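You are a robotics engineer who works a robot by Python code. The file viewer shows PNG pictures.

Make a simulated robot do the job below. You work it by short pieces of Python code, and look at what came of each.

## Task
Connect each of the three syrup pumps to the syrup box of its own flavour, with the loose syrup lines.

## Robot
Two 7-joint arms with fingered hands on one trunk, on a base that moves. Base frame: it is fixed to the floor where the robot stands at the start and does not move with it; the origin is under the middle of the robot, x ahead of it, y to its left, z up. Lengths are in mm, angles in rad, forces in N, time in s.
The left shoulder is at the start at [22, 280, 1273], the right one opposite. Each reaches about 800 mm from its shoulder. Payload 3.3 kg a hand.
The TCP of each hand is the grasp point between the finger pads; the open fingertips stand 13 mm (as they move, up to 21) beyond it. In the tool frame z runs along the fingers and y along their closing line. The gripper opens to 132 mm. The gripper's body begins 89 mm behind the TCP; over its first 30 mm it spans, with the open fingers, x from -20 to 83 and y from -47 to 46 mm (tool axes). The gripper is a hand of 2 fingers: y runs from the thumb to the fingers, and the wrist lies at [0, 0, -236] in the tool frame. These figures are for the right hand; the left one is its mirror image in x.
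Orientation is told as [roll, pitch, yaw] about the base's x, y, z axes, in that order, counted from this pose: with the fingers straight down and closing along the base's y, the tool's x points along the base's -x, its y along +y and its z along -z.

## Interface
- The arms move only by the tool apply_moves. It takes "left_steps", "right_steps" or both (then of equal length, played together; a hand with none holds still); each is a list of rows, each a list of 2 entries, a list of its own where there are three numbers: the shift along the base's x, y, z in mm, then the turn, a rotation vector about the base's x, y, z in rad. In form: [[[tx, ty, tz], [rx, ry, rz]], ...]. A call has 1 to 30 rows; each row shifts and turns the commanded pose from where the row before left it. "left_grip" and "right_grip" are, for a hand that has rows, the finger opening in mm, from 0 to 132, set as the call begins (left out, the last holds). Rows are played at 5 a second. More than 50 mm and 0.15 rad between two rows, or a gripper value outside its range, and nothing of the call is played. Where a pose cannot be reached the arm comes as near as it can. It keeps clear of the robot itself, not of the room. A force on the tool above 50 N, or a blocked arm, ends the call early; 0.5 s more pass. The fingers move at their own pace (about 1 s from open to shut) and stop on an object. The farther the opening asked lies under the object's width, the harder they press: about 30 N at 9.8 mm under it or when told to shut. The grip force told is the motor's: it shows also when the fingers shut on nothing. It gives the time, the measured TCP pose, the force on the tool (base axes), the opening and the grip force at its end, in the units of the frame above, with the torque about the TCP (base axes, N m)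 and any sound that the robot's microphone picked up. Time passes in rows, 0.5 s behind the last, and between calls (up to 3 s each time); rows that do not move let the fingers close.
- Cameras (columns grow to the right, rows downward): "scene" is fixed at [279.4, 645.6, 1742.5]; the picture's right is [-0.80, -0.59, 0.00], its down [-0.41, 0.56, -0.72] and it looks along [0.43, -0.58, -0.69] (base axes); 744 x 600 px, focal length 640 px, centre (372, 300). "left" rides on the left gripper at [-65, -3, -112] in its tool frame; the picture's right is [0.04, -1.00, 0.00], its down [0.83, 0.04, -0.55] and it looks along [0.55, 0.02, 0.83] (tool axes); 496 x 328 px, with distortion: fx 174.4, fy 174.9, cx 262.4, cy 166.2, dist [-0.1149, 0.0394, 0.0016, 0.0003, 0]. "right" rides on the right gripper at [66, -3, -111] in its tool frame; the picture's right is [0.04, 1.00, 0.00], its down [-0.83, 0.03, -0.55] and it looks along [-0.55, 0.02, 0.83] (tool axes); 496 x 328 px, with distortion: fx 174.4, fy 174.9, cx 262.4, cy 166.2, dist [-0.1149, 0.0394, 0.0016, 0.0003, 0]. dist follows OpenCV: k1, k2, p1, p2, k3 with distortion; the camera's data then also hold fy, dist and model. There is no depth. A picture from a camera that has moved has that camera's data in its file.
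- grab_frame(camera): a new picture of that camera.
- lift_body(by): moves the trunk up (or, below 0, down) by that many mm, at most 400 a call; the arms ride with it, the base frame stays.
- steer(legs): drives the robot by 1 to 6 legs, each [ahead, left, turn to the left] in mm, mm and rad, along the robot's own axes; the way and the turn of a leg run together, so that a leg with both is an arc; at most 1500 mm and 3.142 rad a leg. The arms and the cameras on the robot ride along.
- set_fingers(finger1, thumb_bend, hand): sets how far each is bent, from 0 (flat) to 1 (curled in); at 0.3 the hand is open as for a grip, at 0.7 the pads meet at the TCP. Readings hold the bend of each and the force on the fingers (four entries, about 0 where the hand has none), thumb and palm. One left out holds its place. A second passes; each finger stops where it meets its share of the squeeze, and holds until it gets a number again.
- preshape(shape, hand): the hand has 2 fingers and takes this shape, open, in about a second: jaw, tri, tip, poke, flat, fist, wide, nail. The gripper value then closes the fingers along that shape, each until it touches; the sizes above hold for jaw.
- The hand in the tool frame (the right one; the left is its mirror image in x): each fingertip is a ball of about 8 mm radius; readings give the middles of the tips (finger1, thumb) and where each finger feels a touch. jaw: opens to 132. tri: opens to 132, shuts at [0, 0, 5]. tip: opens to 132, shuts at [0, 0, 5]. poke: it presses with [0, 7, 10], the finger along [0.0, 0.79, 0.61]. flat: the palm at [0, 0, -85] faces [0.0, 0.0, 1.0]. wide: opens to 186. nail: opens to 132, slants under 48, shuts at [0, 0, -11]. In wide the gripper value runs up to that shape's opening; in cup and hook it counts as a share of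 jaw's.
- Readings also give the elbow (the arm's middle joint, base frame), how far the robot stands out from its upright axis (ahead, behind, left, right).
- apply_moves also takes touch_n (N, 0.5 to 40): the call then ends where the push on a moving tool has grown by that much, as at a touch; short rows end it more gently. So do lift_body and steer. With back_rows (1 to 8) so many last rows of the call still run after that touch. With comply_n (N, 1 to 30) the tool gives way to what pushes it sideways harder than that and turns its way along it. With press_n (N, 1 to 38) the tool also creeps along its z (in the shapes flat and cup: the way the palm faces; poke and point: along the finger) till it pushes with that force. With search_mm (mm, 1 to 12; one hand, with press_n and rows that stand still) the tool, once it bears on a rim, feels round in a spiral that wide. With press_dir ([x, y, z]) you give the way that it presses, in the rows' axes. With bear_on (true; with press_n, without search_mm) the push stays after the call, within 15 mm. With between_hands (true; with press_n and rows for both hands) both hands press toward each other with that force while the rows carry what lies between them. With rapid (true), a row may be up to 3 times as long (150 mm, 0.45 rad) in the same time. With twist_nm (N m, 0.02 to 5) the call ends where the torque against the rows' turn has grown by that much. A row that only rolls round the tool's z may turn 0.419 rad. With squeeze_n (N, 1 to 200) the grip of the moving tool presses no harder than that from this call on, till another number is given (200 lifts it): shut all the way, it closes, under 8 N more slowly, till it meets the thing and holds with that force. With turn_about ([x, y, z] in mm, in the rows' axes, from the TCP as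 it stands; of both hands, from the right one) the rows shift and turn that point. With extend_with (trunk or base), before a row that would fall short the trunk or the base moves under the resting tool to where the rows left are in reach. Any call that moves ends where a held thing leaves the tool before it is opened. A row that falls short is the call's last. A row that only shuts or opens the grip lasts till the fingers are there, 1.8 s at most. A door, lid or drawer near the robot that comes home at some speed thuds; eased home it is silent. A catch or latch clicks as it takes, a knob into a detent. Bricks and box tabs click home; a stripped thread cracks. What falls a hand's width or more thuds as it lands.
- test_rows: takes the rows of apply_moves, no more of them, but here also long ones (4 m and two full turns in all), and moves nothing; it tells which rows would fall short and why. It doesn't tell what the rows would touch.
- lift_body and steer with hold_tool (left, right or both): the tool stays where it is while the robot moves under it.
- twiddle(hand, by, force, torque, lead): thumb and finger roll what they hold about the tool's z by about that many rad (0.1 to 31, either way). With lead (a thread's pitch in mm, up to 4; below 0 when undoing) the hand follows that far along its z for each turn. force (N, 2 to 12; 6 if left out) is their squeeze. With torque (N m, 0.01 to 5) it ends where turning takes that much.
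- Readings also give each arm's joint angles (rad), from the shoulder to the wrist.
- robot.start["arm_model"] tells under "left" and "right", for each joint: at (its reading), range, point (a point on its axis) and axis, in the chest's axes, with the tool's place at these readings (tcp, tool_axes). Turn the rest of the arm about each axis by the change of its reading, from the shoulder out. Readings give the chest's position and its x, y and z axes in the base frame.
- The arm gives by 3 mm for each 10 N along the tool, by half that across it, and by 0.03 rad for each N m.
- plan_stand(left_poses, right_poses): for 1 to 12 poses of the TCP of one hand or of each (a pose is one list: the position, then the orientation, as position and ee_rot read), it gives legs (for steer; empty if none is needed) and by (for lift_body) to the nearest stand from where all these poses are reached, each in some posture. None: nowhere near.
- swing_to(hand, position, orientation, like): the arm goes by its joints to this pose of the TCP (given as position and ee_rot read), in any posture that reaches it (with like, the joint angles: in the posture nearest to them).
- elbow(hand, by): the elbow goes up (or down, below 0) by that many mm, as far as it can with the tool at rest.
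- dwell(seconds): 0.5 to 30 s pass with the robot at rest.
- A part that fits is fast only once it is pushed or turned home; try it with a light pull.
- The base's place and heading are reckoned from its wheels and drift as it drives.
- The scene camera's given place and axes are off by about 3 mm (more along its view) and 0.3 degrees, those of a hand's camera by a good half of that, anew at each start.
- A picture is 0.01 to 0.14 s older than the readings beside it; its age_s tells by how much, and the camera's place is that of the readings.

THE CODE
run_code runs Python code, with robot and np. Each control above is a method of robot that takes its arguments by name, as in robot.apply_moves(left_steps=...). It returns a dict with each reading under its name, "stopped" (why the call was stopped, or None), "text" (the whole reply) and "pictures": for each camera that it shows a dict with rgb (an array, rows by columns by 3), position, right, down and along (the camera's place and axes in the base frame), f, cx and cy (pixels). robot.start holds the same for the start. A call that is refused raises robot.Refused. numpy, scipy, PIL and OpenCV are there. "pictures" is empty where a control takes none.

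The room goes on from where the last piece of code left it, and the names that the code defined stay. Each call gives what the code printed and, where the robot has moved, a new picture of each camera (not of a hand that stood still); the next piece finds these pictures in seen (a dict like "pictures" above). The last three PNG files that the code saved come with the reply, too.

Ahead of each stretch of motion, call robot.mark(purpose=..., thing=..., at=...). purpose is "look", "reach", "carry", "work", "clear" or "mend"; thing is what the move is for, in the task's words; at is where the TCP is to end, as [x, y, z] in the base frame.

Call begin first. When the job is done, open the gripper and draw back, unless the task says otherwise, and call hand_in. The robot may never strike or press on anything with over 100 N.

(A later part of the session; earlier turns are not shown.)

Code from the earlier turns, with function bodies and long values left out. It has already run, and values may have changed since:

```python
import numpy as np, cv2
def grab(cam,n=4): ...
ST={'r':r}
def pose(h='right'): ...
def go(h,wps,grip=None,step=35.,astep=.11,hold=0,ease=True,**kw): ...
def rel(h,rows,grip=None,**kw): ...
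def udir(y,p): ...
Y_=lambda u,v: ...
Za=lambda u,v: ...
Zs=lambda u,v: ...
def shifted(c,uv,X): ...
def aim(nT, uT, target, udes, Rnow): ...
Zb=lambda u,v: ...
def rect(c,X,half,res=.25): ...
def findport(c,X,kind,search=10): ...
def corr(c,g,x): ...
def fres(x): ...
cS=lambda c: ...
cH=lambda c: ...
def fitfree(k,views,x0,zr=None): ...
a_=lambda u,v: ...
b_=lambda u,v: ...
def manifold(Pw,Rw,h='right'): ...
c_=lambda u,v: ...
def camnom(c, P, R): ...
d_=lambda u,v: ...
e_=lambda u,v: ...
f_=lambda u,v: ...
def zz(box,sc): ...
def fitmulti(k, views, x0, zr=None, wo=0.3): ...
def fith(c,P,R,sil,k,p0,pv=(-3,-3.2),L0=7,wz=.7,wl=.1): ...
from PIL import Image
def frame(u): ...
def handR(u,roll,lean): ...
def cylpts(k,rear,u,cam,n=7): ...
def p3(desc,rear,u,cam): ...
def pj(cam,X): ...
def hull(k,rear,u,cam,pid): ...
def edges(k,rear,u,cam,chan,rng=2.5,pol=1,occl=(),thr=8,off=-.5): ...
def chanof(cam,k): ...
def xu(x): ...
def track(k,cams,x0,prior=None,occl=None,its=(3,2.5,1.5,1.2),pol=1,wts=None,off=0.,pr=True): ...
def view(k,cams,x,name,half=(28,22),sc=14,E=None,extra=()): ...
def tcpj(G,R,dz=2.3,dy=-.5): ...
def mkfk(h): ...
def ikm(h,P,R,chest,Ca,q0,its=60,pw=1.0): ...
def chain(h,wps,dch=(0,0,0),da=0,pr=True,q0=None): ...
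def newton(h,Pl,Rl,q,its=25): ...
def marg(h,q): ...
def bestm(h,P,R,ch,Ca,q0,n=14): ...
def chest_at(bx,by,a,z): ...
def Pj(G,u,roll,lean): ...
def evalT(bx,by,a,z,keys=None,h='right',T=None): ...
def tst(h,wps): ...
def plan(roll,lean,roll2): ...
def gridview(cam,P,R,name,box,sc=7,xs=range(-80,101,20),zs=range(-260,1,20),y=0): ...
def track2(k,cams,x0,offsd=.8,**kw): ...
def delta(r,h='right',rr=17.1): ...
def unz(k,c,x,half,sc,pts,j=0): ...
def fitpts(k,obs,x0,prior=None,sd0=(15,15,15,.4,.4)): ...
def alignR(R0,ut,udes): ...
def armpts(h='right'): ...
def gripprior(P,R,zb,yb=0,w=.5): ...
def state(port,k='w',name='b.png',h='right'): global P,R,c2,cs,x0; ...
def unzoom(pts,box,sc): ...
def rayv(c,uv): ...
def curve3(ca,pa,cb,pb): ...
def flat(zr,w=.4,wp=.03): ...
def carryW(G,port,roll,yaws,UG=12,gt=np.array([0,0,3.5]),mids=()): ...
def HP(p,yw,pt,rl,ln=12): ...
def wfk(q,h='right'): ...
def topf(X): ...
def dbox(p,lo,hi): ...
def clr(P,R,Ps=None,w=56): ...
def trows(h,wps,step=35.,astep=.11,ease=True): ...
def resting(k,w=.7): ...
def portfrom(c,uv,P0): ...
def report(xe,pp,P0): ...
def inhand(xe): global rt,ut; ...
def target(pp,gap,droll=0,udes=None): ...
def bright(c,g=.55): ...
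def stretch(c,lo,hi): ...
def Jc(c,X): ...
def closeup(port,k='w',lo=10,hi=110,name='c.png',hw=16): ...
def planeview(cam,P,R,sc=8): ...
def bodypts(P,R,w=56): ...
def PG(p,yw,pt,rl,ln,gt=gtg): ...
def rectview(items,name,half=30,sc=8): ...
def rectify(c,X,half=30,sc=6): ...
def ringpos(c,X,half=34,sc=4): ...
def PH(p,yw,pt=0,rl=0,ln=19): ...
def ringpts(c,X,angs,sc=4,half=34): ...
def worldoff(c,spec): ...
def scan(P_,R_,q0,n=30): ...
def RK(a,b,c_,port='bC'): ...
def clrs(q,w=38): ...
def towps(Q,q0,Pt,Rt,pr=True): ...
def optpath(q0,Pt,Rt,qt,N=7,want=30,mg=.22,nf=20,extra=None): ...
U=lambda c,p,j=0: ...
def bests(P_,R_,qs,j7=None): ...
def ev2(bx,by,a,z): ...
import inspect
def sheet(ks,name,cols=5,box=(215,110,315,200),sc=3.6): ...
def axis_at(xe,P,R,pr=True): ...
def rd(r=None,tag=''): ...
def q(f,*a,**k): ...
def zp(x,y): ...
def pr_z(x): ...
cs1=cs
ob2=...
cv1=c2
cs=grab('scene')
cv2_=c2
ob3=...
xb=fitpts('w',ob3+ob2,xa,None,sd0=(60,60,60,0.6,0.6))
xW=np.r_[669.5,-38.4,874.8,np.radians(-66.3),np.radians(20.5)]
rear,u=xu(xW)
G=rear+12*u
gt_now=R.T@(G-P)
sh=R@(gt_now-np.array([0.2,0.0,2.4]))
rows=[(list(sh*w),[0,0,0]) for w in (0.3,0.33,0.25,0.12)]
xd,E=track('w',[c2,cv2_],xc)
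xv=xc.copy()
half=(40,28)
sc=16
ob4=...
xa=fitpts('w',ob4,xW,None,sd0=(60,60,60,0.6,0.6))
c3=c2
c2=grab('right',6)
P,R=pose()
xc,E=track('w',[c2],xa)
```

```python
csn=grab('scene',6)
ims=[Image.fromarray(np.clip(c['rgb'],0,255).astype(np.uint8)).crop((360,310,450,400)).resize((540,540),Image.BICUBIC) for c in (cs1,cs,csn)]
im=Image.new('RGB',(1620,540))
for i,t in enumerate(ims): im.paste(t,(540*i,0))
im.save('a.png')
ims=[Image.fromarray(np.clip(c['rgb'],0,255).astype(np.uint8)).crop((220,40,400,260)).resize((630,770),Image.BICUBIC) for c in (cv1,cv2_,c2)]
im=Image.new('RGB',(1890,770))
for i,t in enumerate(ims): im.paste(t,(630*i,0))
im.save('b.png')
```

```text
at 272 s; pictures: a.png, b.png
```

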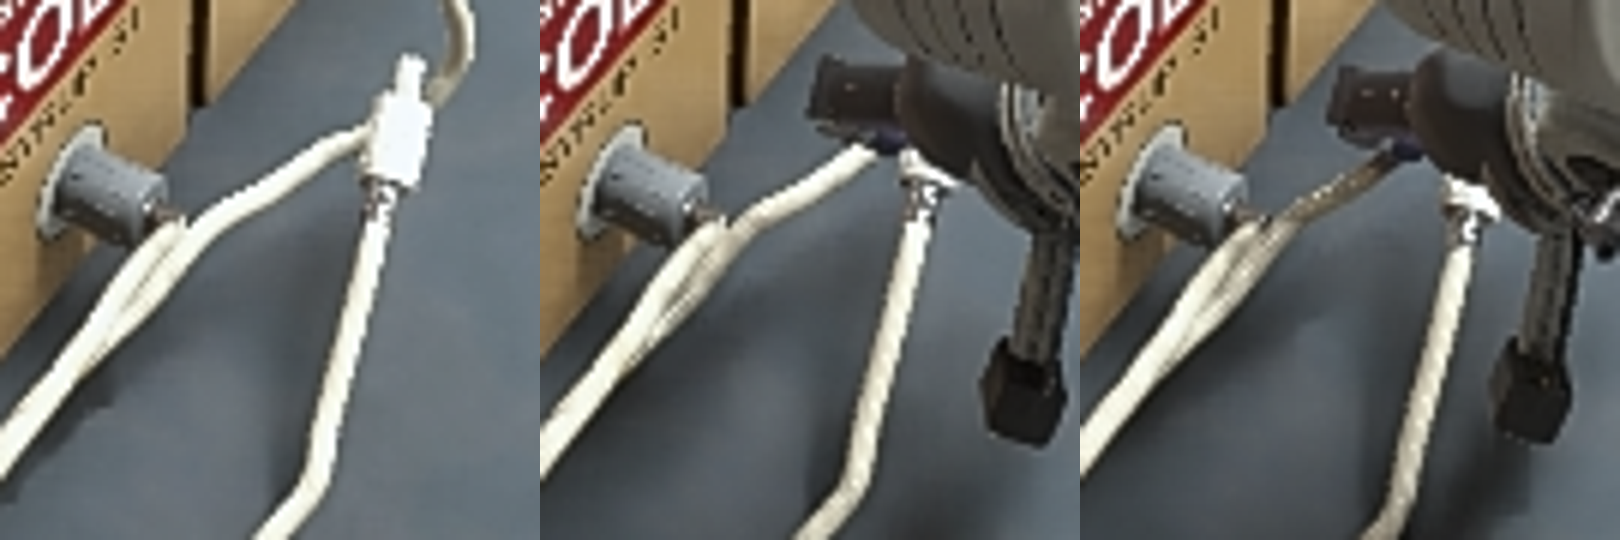

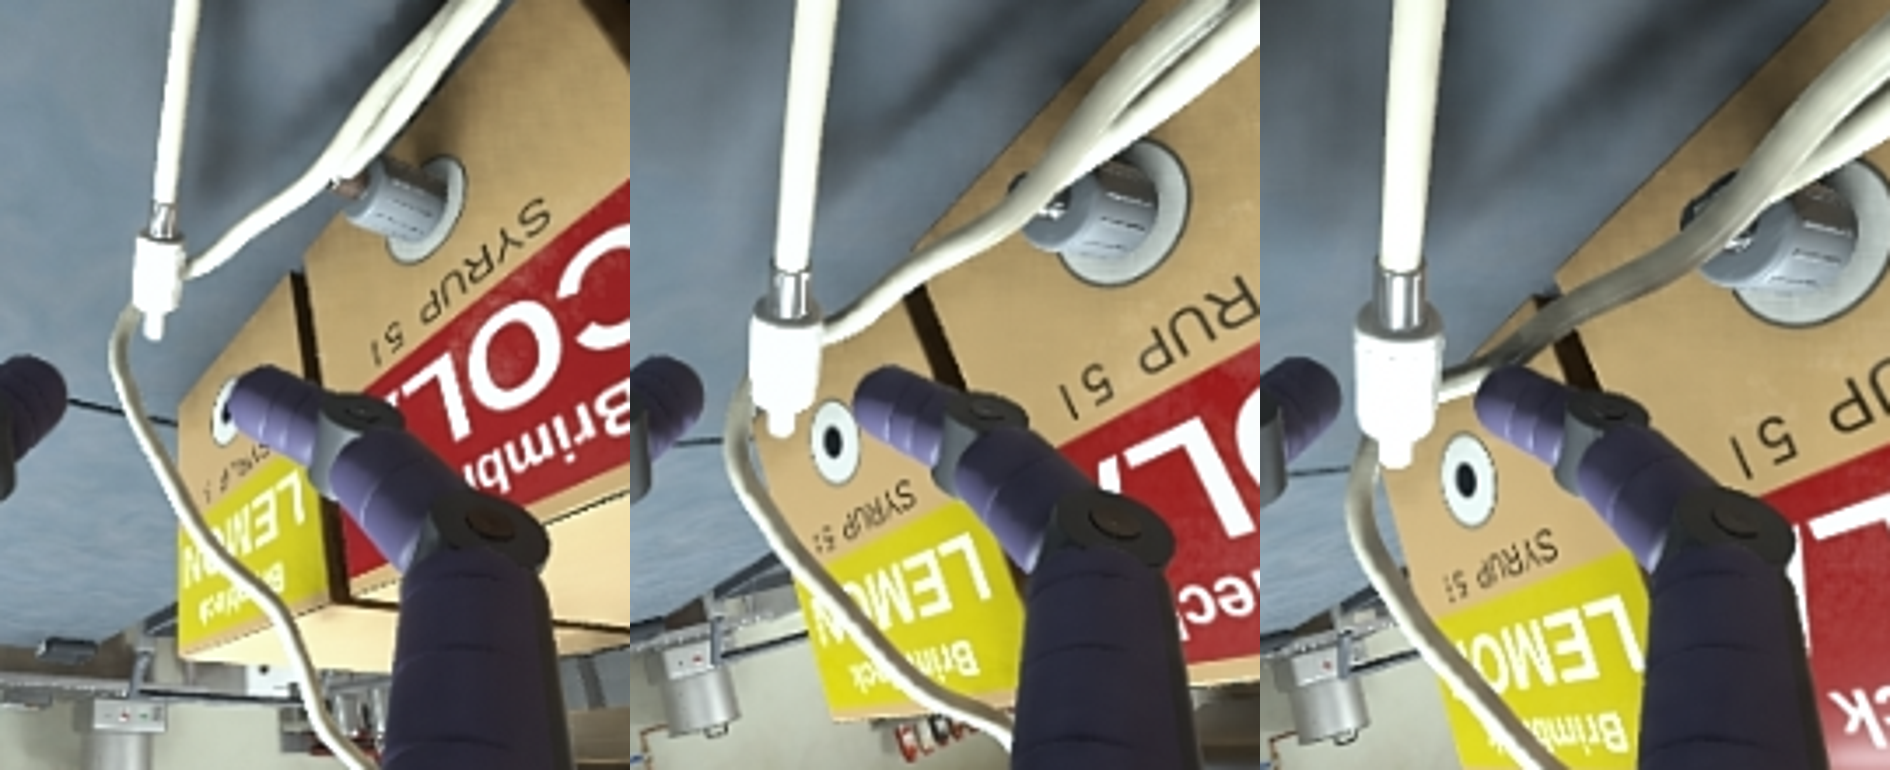

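```python
def U(j,pts): return np.array([[220+(x-630*j)/3.5-0.5,40+y/3.5-0.5] for x,y in pts])
A1=U(0,[(345,150),(315,178),(280,205),(240,232),(205,262),(185,270)]); B1=U(0,[(130,315),(121,355),(140,420),(180,490),(215,550),(262,595),(295,660),(318,725)])
A2=U(1,[(1060,170),(1010,218),(960,245),(910,272),(865,310),(830,330)]); B2=U(1,[(745,400),(738,445),(750,505),(800,570),(860,635),(920,695),(980,720)])
A3=U(2,[(1750,190),(1700,240),(1640,275),(1570,310),(1510,360),(1445,385)]); B3=U(2,[(1370,450),(1360,510),(1385,580),(1440,660),(1510,735)])
def segd(p,poly):
    a=poly[:-1]; b=poly[1:]; t=np.clip(((p-a)*(b-a)).sum(1)/((b-a)**2).sum(1),0,1); return np.linalg.norm(a+t[:,None]*(b-a)-p,axis=1).min()
def tricurve(ca_,pa,cb_,pb):
    out=[]
    for uv in pa:
        dv=np.ravel(rayv(ca_,uv)); dv=dv/np.linalg.norm(dv)
        ts=np.arange(90,330,1.0); X=np.array(ca_['position'])+ts[:,None]*dv
        ds=np.array([segd(p,pb) for p in pj(cb_,X)]); i=ds.argmin(); out.append(np.r_[X[i],ts[i],ds[i]])
    return np.array(out)
for nm,(ca_,pa,cb_,pb) in {'2-1 A':(cv2_,A2,cv1,A1),'2-1 B':(cv2_,B2,cv1,B1),'3-2 A':(c2,A3,cv2_,A2),'3-2 B':(c2,B3,cv2_,B2),'3-1 A':(c2,A3,cv1,A1),'3-1 B':(c2,B3,cv1,B1)}.items():
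    o=tricurve(ca_,pa,cb_,pb); print(nm); print(np.round(np.c_[o,(o[:,:3]-P)@R],0))
```

```text
2-1 A
[[705.  19. 874. 150.   0.  48.  57.  -5.]
 [701.   6. 877. 149.   0.  37.  49.  -5.]
 [699.  -7. 875. 154.   0.  29.  41.   2.]
 [696. -20. 873. 159.   0.  20.  31.   7.]
 [692. -34. 875. 162.   0.   9.  21.   8.]
 [689. -46. 874. 168.   0.   1.  13.  13.]]
2-1 B
[[ 677.  -76.  879.  179.    2.  -22.  -10.   14.]
 [ 675.  -83.  890.  180.    0.  -34.  -12.    8.]
 [ 705. -132.  895.  233.    0.  -82.   -9.   39.]
 [ 680.  -77.  931.  168.    1.  -53.    7.  -23.]
 [ 665.  -42.  951.  130.    0.  -34.   17.  -60.]
 [ 687.  -54.  968.  154.    0.  -58.   34.  -58.]
 [ 804. -147. 1002.  307.    0. -181.   97.   11.]]
3-2 A
[[712.  18. 868. 132.   1.  48.  61.   3.]
 [706.   8. 874. 127.   0.  39.  53.   0.]
 [703.  -5. 873. 129.   0.  30.  44.   4.]
 [697. -18. 873. 130.   0.  22.  32.   6.]
 [684. -27. 880. 123.   0.  14.  20.  -2.]
 [676. -38. 880. 125.   5.   7.   8.  -1.]]
3-2 B
[[ 769. -213.  821.  329.    1. -120.  -16.  160.]
 [ 688. -102.  886.  179.    0.  -49.  -12.   26.]
 [ 700. -119.  904.  196.    0.  -76.   -4.   24.]
 [ 697.  -97.  932.  174.    0.  -73.   12.   -8.]
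 [ 710.  -93.  956.  181.    0.  -88.   31.  -21.]]
3-1 A
[[706.  19. 872. 125.   0.  49.  58.  -3.]
 [703.   9. 875. 123.   0.  40.  51.  -4.]
 [700.  -3. 875. 125.   0.  31.  43.   0.]
 [697. -19. 873. 131.   0.  21.  33.   7.]
 [691. -33. 876. 133.   0.   9.  22.   7.]
 [687. -51. 873. 143.   0.  -1.   9.  14.]]
3-1 B
[[679. -77. 878. 156.   3. -22.  -9.  17.]
 [674. -80. 892. 152.   0. -32. -10.   5.]
 [667. -66. 912. 133.   0. -31.  -3. -20.]
 [657. -38. 930. 103.   0. -17.   6. -50.]
 [698. -79. 953. 162.   0. -72.  28. -31.]]
at 272 s; pictures: none, as the robot has not moved
```

```python
HO2=np.array([(706,19,872),(702,7,876),(699,-7,875),(696,-20,873),(692,-34,875),(688,-48,874),(683,-62,876),(678,-76,879),(674,-82,891),(680,-77,931),(690,-80,965)],float)
def d3(p,poly):
    a=poly[:-1]; b=poly[1:]; t=np.clip(((p-a)*(b-a)).sum(1)/((b-a)**2).sum(1),0,1); return np.linalg.norm(a+t[:,None]*(b-a)-p,axis=1).min()
xW=np.r_[667.3,-35.8,867.0,np.radians(-67),np.radians(21)]
rear,u=xu(xW)
def fclear(P_,R_,w):
    y=w/2+8
    return [round(d3(P_+R_@np.array(t),HO2)-4.2-r_,1) for t,r_ in (((0,y,4.7),8),((5,y+2,14.7),0),((-5,y+2,14.7),0),((0,y+14,-6),8),((0,-y,4.7),8))]
print('now',fclear(P,R,28.9))
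for uu_ in (8,10,12):
    for rl in (-18,-30,-40):
        Pg,Rg=PG(rear+uu_*u,-67,21,rl,12,gt=np.array([0.2,-0.3,2.6]))
        print(uu_,rl,fclear(Pg,Rg,26),fclear(Pg,Rg,14),trows('right',[(Pg,Rg)])[:120] if uu_==10 else '')
```

```text
now [np.float64(-3.1), np.float64(3.4), np.float64(8.7), np.float64(10.0), np.float64(14.6)]
8 -18 [np.float64(-9.2), np.float64(6.1), np.float64(3.9), np.float64(1.3), np.float64(20.9)] [np.float64(-4.9), np.float64(8.2), np.float64(2.6), np.float64(-0.4), np.float64(16.6)] 
8 -30 [np.float64(-6.1), np.float64(0.7), np.float64(1.1), np.float64(7.2), np.float64(20.4)] [np.float64(-3.7), np.float64(4.4), np.float64(-1.0), np.float64(5.3), np.float64(16.0)] 
8 -40 [np.float64(-2.5), np.float64(-3.4), np.float64(1.2), np.float64(12.1), np.float64(19.8)] [np.float64(-1.8), np.float64(1.5), np.float64(-3.0), np.float64(9.7), np.float64(15.4)] 
10 -18 [np.float64(-10.3), np.float64(5.9), np.float64(4.4), np.float64(1.8), np.float64(19.6)] [np.float64(-6.2), np.float64(7.2), np.float64(2.4), np.float64(-0.2), np.float64(15.2)] every row is in reach
10 -30 [np.float64(-6.5), np.float64(0.5), np.float64(2.3), np.float64(7.5), np.float64(19.0)] [np.float64(-4.7), np.float64(3.3), np.float64(-0.7), np.float64(5.2), np.float64(14.6)] every row is in reach
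10 -40 [np.float64(-2.7), np.float64(-3.7), np.float64(2.6), np.float64(12.2), np.float64(18.5)] [np.float64(-2.6), np.float64(0.3), np.float64(-1.6), np.float64(9.6), np.float64(14.0)] every row is in reach
12 -18 [np.float64(-10.9), np.float64(5.7), np.float64(5.1), np.float64(2.5), np.float64(18.3)] [np.float64(-7.5), np.float64(6.3), np.float64(2.5), np.float64(0.1), np.float64(13.8)] 
12 -30 [np.float64(-6.5), np.float64(0.7), np.float64(3.6), np.float64(7.8), np.float64(17.7)] [np.float64(-5.6), np.float64(2.4), np.float64(0.1), np.float64(5.3), np.float64(13.3)] 
12 -40 [np.float64(-2.8), np.float64(-2.4), np.float64(4.0), np.float64(12.3), np.float64(17.1)] [np.float64(-3.2), np.float64(-0.9), np.float64(-0.2), np.float64(9.5), np.float64(12.7)]
at 272 s; pictures: scene
```

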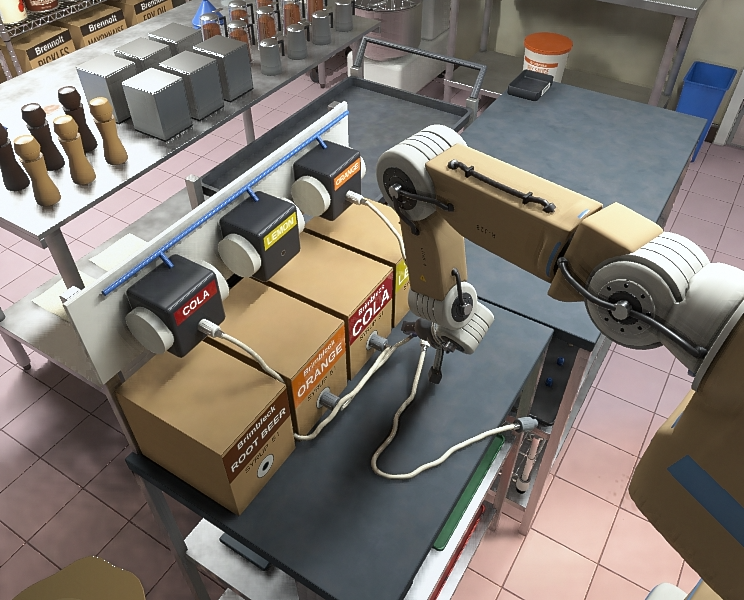

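```python
xO=np.r_[669.5,-38.4,874.8,np.radians(-66.3),np.radians(20.5)]
rO,uO=xu(xO)
for uu_ in (9,12):
    for rl in (-18,-30,-40,-50):
        Pg,Rg=PG(rO+uu_*uO,-66.3,20.5,rl,12,gt=np.array([0.2,-0.3,2.6]))
        print(uu_,rl,np.array(fclear(Pg,Rg,26)),np.array(fclear(Pg,Rg,14)),np.round(clr(Pg,Rg,None,26)),trows('right',[(Pg,Rg)])[:160] if uu_==9 else '')
```

```text
9 -18 [-4.5  1.3  6.1  9.3 14.9] [-5.  -0.2  1.9  6.7 10.7] [40  1] every row is in reach
9 -30 [-0.4  0.8  7.7 14.4 13.5] [-1.8 -3.5  3.6 11.5  9.5] [37  1] every row is in reach
9 -40 [ 3.   3.6  9.9 18.6 12.4] [ 0.9 -0.7  5.7 15.3  8.4] [34  1] every row is in reach
9 -50 [ 6.4  7.3 12.7 22.5 11.3] [ 3.5  2.8  8.3 19.   7.3] [30  3] every row is in reach
12 -18 [-3.   2.6  8.2 10.4 12.8] [-4.5 -0.3  4.   7.5  8.7] [41  1] 
12 -30 [ 0.7  2.7  9.8 15.2 11.5] [-1.4 -1.4  5.7 12.   7.4] [38  1] 
12 -40 [ 3.8  5.  11.9 19.1 10.4] [ 1.2  0.8  7.6 15.8  6.3] [35  1] 
12 -50 [ 7.   8.3 14.4 22.9  9.3] [ 3.8  3.9  9.9 19.4  5.2] [31  3]
at 272 s; pictures: scene
```

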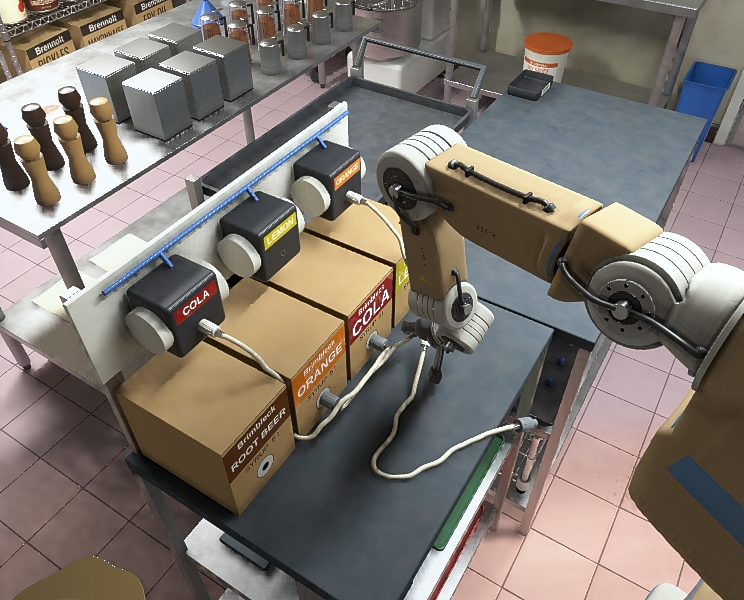

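```python
rm=0.6*rear+0.4*rO
Pg,Rg=PG(rm+11*u,-67,21,-45,12,gt=np.array([0.2,-0.3,4.5]))
print(Pg-P,trows('right',[(Pg,Rg)])[:100])
r=go('right',[(Pg,Rg)],astep=0.10)
c2=grab('right',6); P,R=pose()
view('w',[c2],np.r_[rm,xW[3:]],'b.png',half=(44,32),sc=14)
xv=np.r_[rm,xW[3:]]; half=(44,32); sc=14
```

```text
[-3.44  2.4  -3.67] every row is in reach
t 276.2 stopped: None
  position [667.3, -46.5, 877.6];  ee_rot [0.862, -0.505, -1.348];  contact_force [-0.3, -1.5, 0.2];  wrist_torque [-0.05, 0.01, 0.0];  width 28.6;  gripper_force 0.0;  fingertips [[0.0, 20.6, 4.9], [-0.8, -22.9, 3.5]];  finger forces [0.0, 0.0, 0.0, 0.0, 0.0, 0.0];  bend [0.62, 0.61];  joint angles [-1.14, 0.892, -0.614, 1.756, 1.424, -0.974, 1.038];
at 276 s; pictures: scene, right, b.png
```

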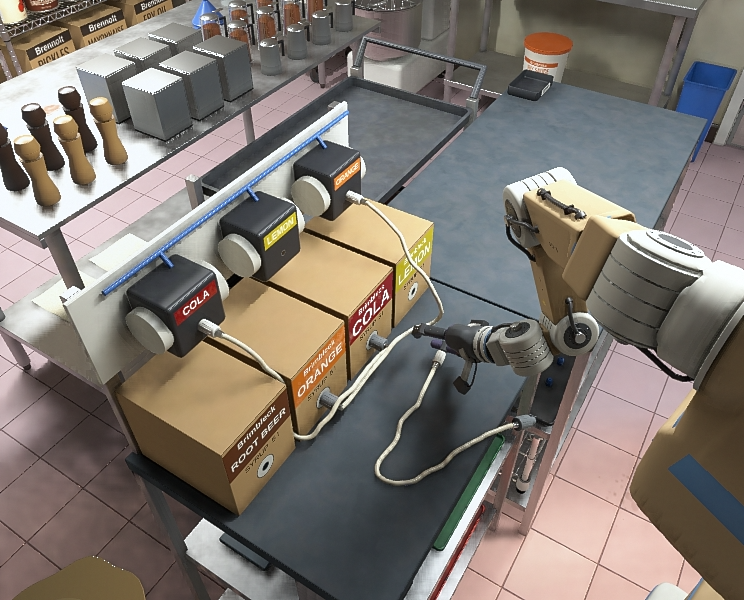

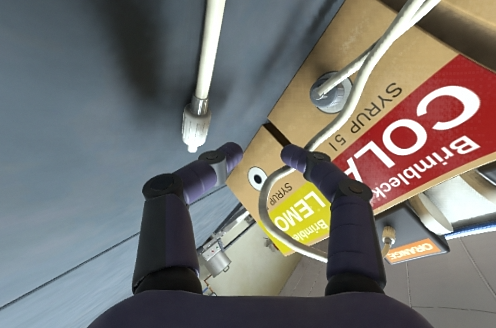

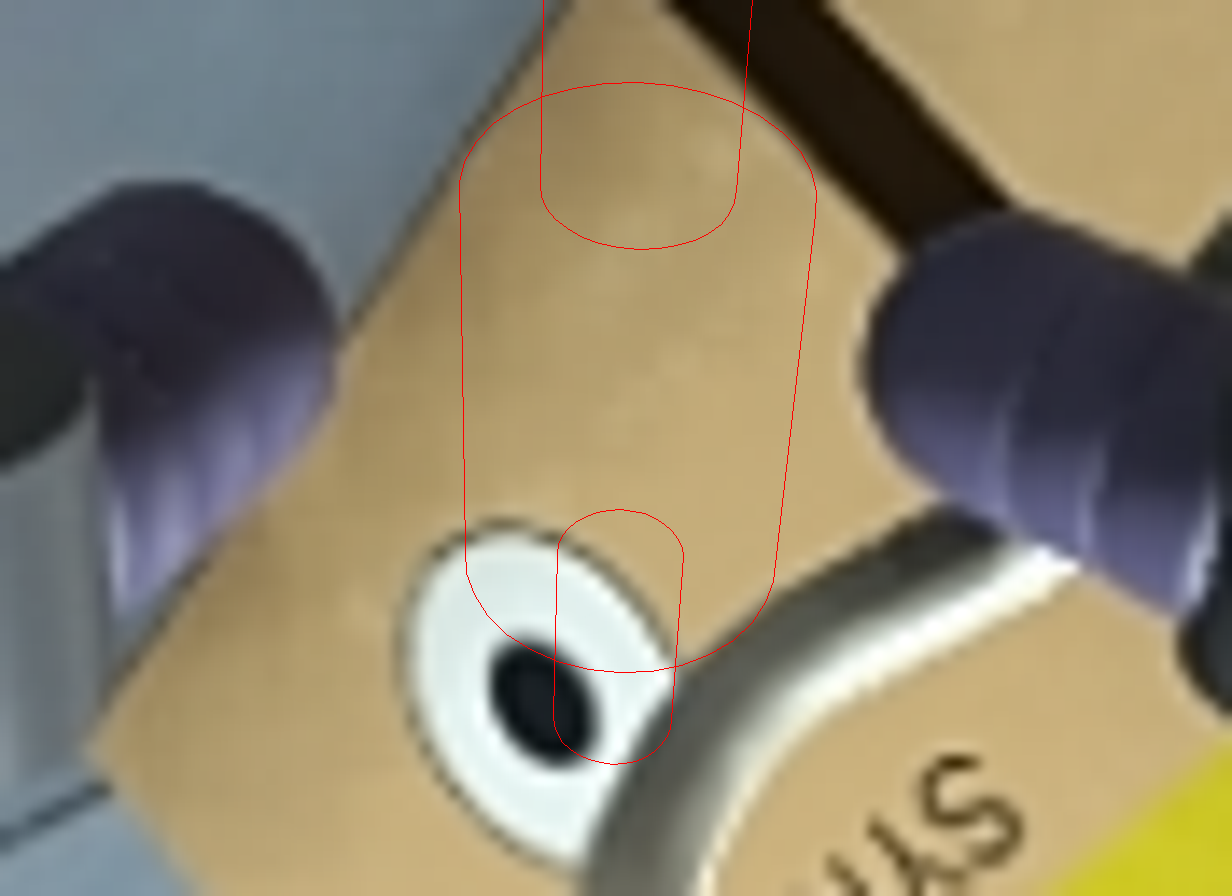

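```python
cs=grab('scene',8); c2=grab('right',6); P,R=pose()
def onz(c,uv,z_):
    dv=np.ravel(rayv(c,np.array(uv,float))); return np.array(c['position'])+dv*(z_-c['position'][2])/dv[2]
a_=onz(c2,(199,112),831); b_=onz(c2,(192,150),831); print(a_,b_)
x0=np.r_[a_,np.arctan2(*(b_-a_)[[1,0]]),0]
xe,E=track('w',[c2],x0,prior=flat(831,w=0.1,wp=0.3)); print(np.degrees(xe[3:]))
view('w',[c2,cs],xe,'b.png',half=(30,28),sc=12)
Image.fromarray(np.clip(cs['rgb'],0,255).astype(np.uint8)).crop((420,270,600,370)).resize((1620,900),Image.BICUBIC).save('a.png')
ims=[Image.fromarray(np.clip(c['rgb'],0,255).astype(np.uint8)).crop(bx).resize((800,480),Image.BICUBIC) for c,bx in ((cv1,(90,90,250,186)),(cv2_,(20,130,180,226)),(c3,(20,140,180,236)),(c2,(0,200,160,296)))]
im=Image.new('RGB',(1600,960))
for i,t in enumerate(ims): im.paste(t,(800*(i%2),480*(i//2)))
im.save('c.png')
```

```text
[640.01 -41.7  831.  ] [648.81 -81.63 831.  ]
rear [638.4 -40.3 831.2] yaw,pitch [-75.4  -1.5] sd [0.24 0.47 0.24] [0.53 0.63] n [29] rms 0.38
[-75.4   -1.49]
at 276 s; pictures: b.png, a.png, c.png
```

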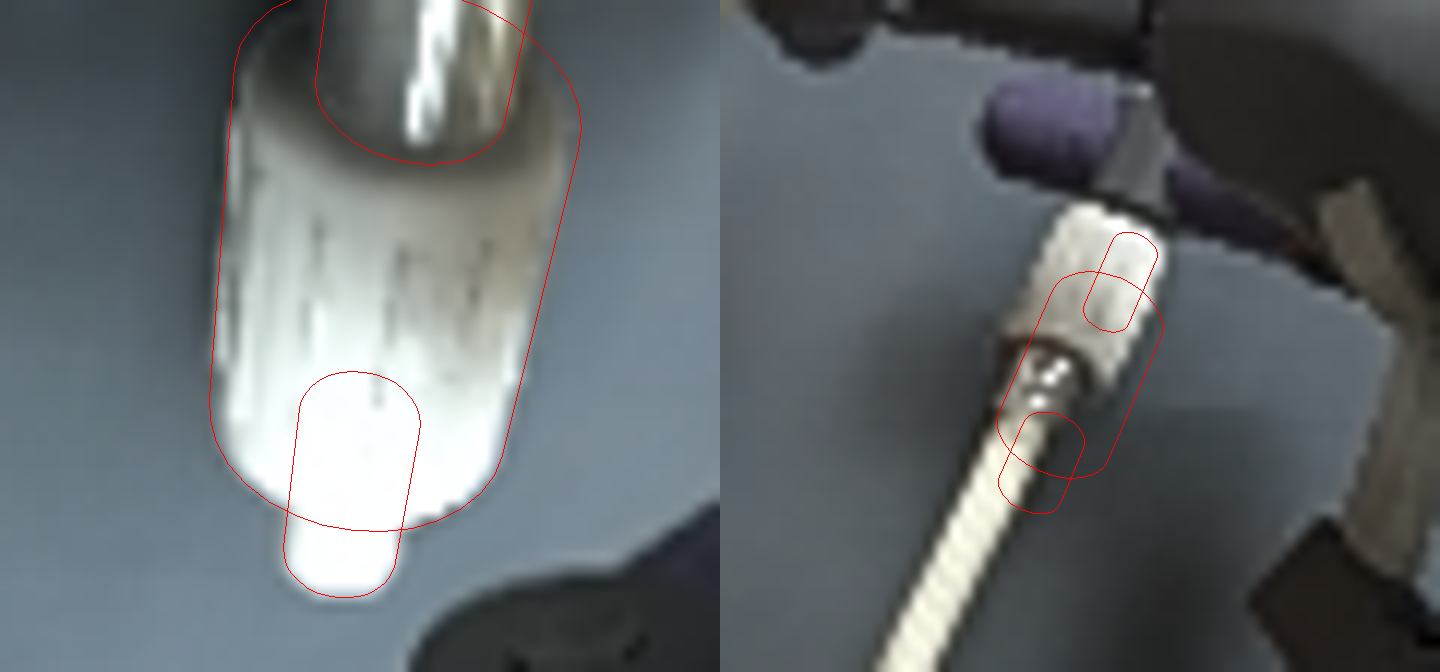

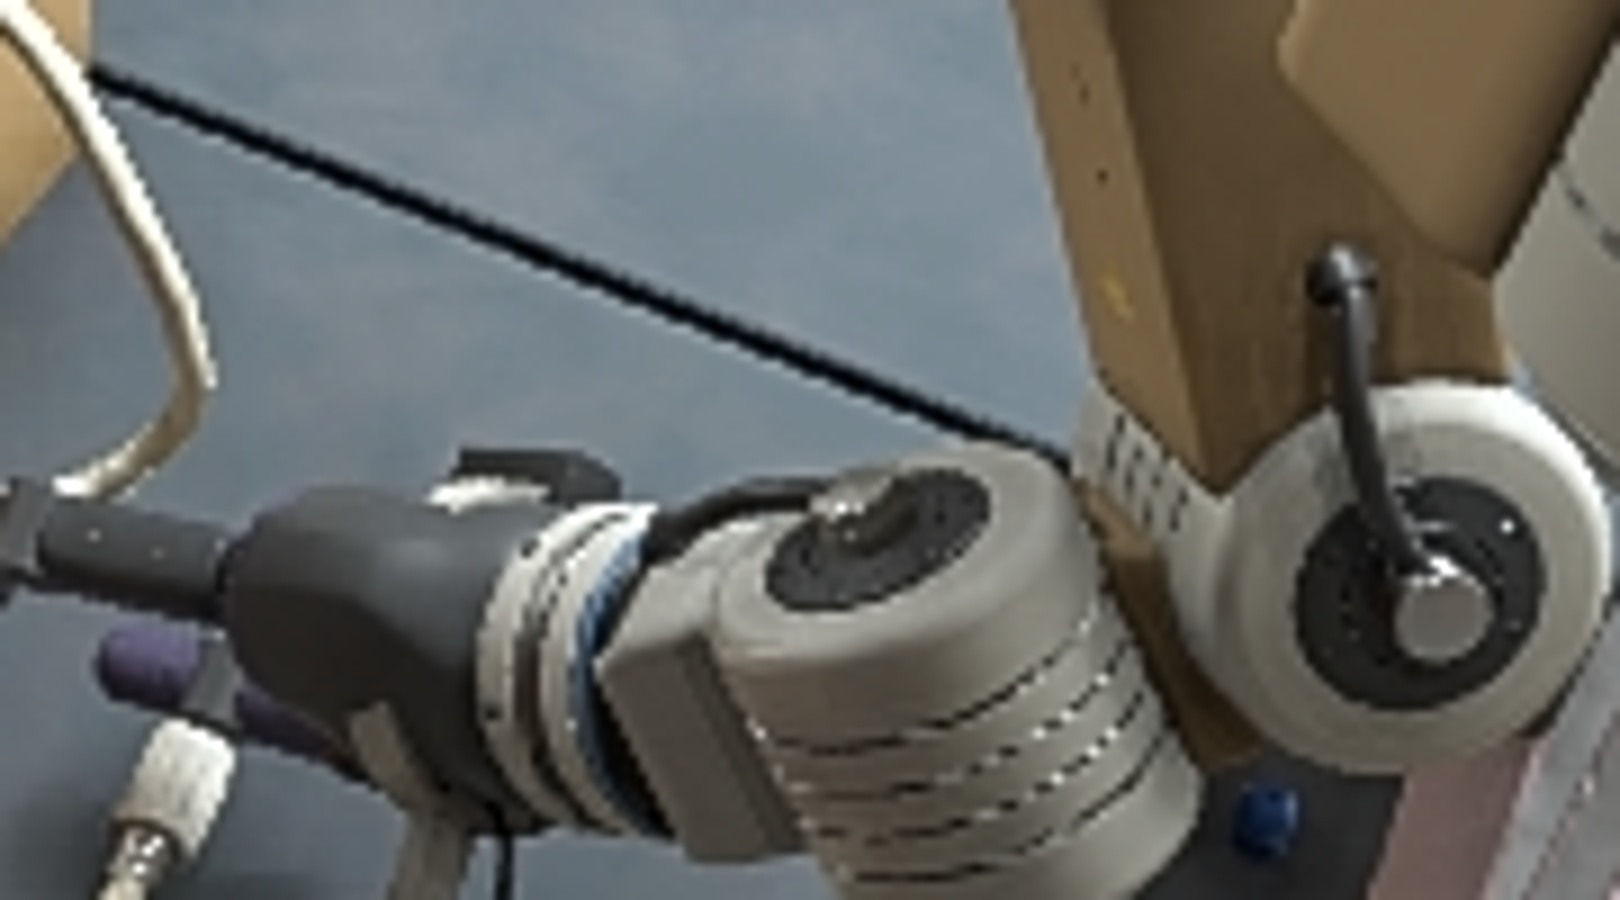

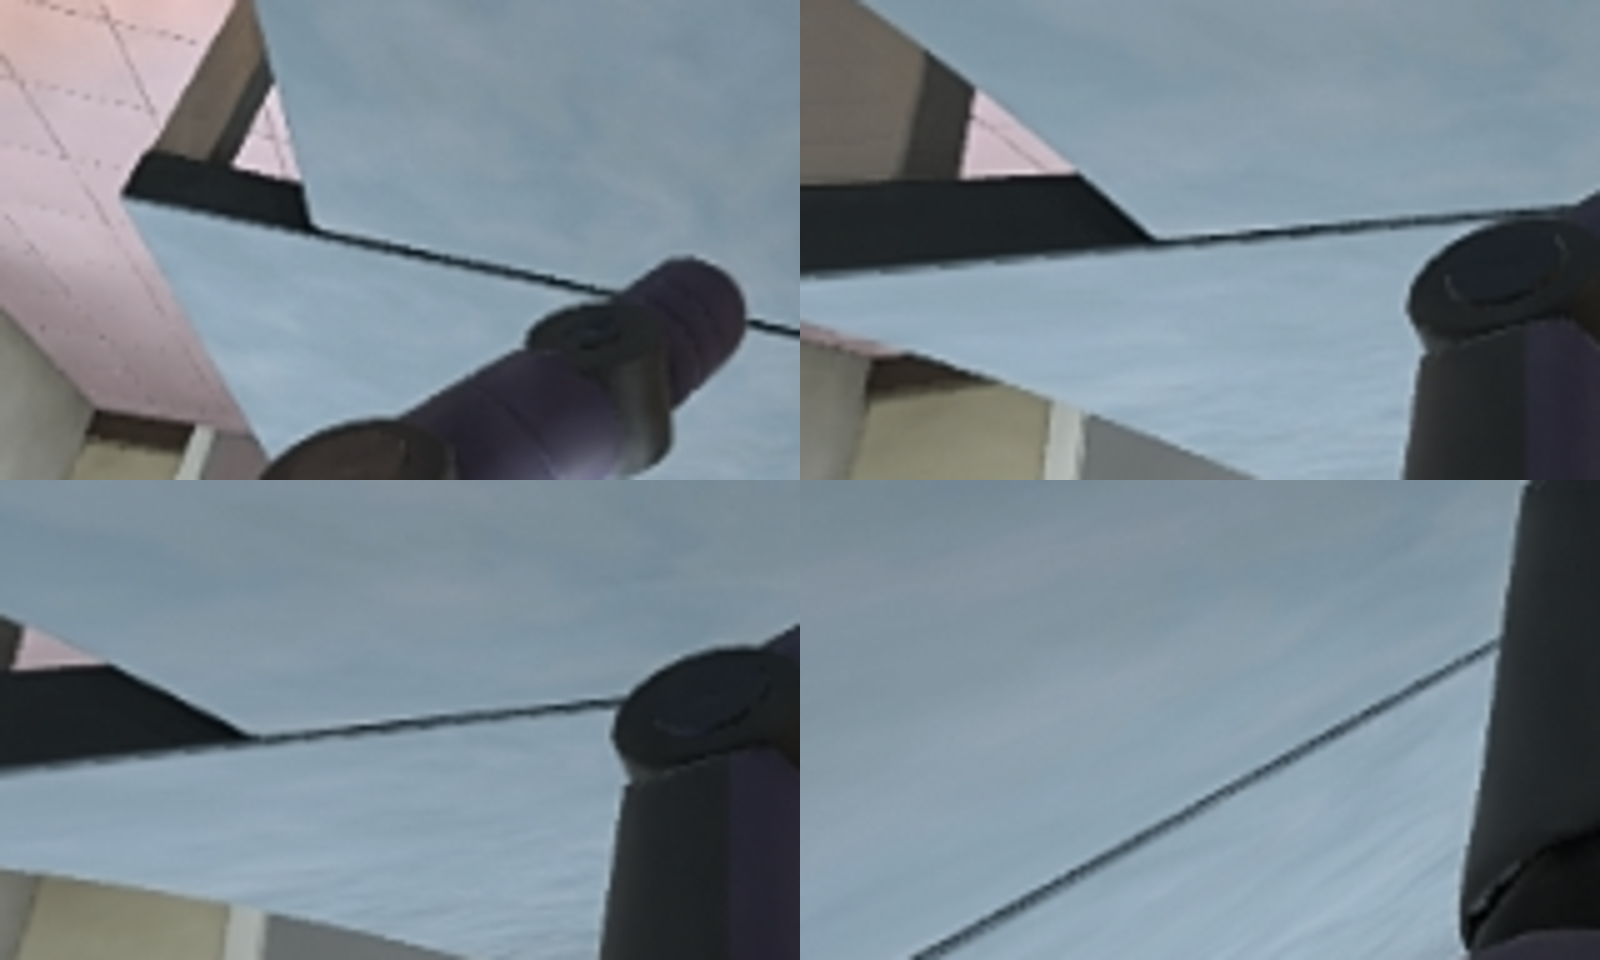

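```python
xW=xe.copy(); xW[4]=0; xW[2]=831
Image.fromarray(np.clip(c2['rgb'],0,255).astype(np.uint8)).crop((160,0,460,280)).resize((1200,1120),Image.BICUBIC).save('a.png')
Image.fromarray(np.clip(cs['rgb'],0,255).astype(np.uint8)).crop((340,230,460,410)).resize((840,1260),Image.BICUBIC).save('b.png')
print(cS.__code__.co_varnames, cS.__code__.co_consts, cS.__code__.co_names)
import dis as _d
print(bodypts(np.zeros(3),np.eye(3),28))
```

```text
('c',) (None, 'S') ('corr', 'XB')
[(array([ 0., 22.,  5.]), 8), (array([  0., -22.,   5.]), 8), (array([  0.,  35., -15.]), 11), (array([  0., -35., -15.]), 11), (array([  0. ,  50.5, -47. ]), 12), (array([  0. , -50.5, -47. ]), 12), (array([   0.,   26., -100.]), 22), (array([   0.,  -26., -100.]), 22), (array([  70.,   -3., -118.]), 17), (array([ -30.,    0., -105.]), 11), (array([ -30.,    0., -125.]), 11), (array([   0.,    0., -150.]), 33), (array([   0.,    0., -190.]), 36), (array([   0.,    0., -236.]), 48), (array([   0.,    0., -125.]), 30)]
at 276 s; pictures: a.png, b.png
```

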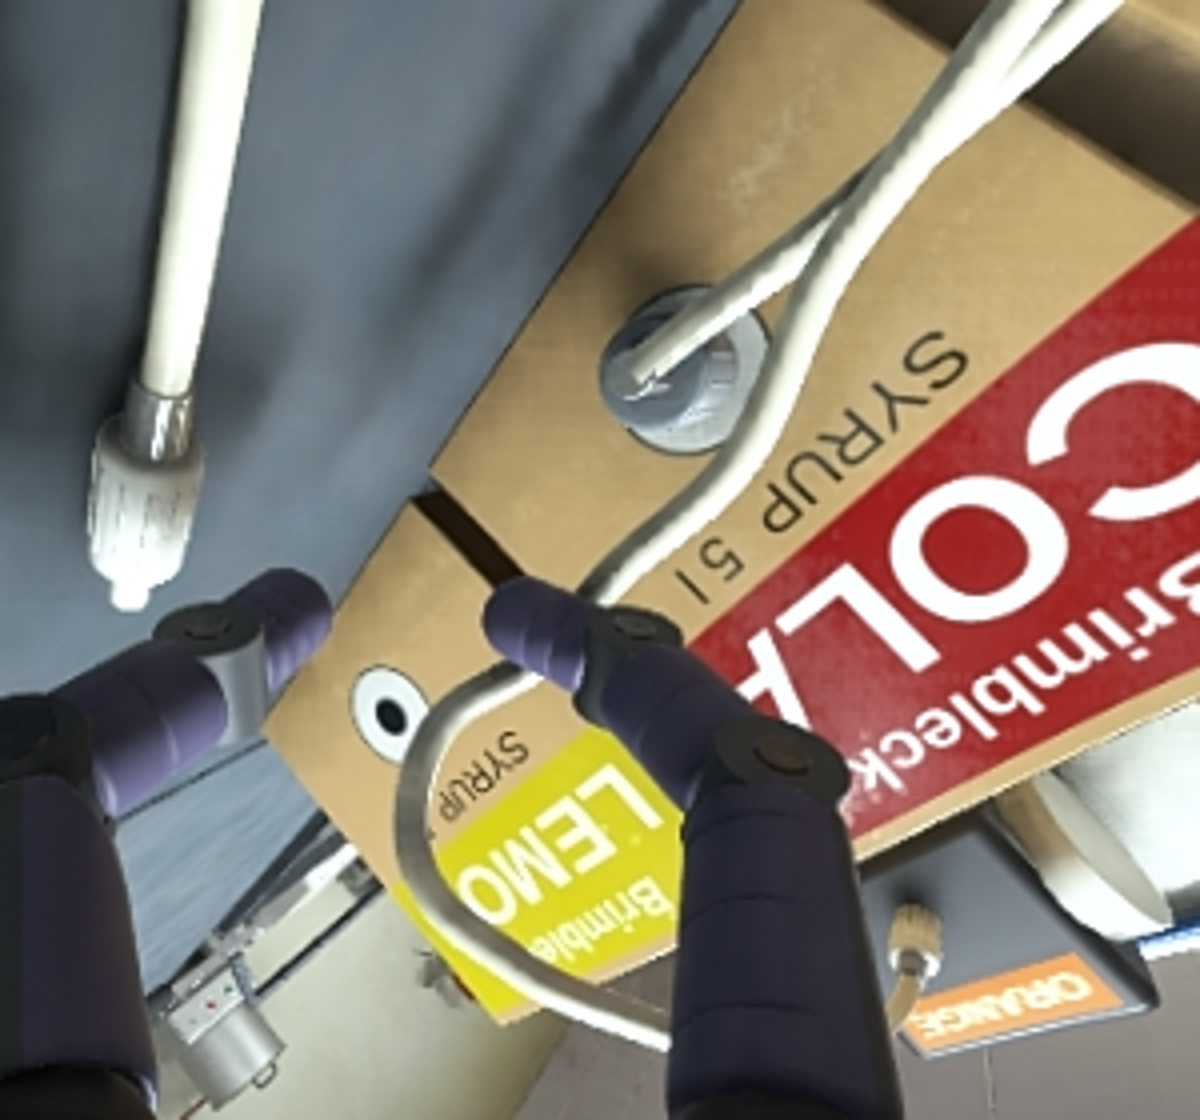

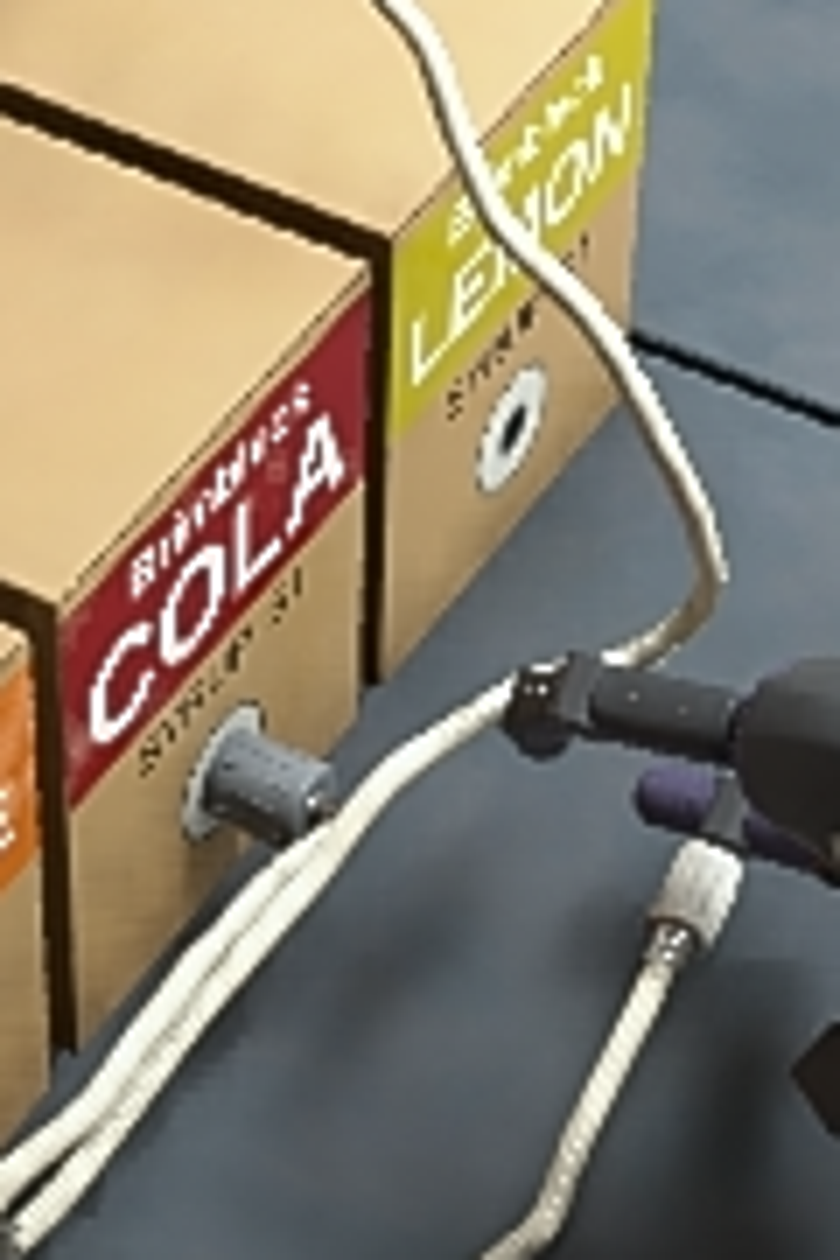

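```python
csS=cS(cs)
Ah=np.array([(1000,40),(930,135),(850,235),(800,330),(765,420),(715,490),(650,545),(600,590),(500,685),(440,730),(415,810),(425,890),(480,945),(560,995),(650,1030)])/4+[160-0.5,-0.5]
As=np.array([(100,1130),(170,1040),(250,940),(330,850),(390,775),(450,735),(510,700),(620,660),(690,615),(712,570),(690,480),(630,375),(570,295),(510,240),(465,160),(430,60),(390,0)])/7+[340-0.5,230-0.5]
o=tricurve(c2,Ah,csS,As); print(np.round(o,0))
print('scene check plug',pj(csS,xW[None,:3]), 'obs ~',np.array([680,925])/7+[339.5,229.5])
```

```text
[[ 708.   72.  876.  155.    0.]
 [ 709.   60.  878.  152.    0.]
 [ 709.   45.  879.  149.    0.]
 [ 707.   30.  884.  145.    0.]
 [ 705.   16.  891.  142.    0.]
 [ 705.    1.  894.  143.    0.]
 [ 702.  -14.  893.  144.    0.]
 [ 699.  -27.  892.  145.    0.]
 [ 688.  -52.  893.  146.    0.]
 [ 682.  -67.  891.  149.    0.]
 [ 783. -183.  895.  301.    0.]
 [ 700. -121.  917.  198.    0.]
 [ 663.  -79.  929.  144.    0.]
 [ 678.  -86.  950.  164.    0.]
 [ 688.  -82.  970.  175.    0.]]
scene check plug [[436.98 365.25]] obs ~ [436.64 361.64]
at 276 s; pictures: none, as the robot has not moved
```

```python
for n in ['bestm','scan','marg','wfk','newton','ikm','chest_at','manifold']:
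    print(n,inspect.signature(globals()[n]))
r=ST['r']; qn=np.array(r['right_joint angles']); print(qn, r['chest position'], r['chest axes'])
print(wfk(qn), pose())
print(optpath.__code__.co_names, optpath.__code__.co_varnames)
```

```text
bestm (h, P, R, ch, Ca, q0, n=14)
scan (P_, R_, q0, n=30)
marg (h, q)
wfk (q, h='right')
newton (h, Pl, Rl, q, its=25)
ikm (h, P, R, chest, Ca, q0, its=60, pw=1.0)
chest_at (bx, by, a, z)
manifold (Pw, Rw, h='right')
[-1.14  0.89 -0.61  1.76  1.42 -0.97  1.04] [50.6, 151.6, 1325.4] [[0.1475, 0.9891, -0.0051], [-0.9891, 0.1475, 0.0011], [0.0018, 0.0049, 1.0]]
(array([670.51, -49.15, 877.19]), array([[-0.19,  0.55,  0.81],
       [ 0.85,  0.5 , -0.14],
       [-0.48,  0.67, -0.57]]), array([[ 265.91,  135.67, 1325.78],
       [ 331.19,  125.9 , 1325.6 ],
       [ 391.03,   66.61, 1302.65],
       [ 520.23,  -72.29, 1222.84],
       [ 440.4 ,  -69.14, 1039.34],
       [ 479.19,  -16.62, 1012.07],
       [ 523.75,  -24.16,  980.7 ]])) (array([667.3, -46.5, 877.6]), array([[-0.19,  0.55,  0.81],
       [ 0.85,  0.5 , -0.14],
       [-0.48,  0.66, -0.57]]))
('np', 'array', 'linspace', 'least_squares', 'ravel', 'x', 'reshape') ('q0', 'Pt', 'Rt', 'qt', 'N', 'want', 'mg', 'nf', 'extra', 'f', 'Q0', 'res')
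at 276 s; pictures: none, as the robot has not moved
```

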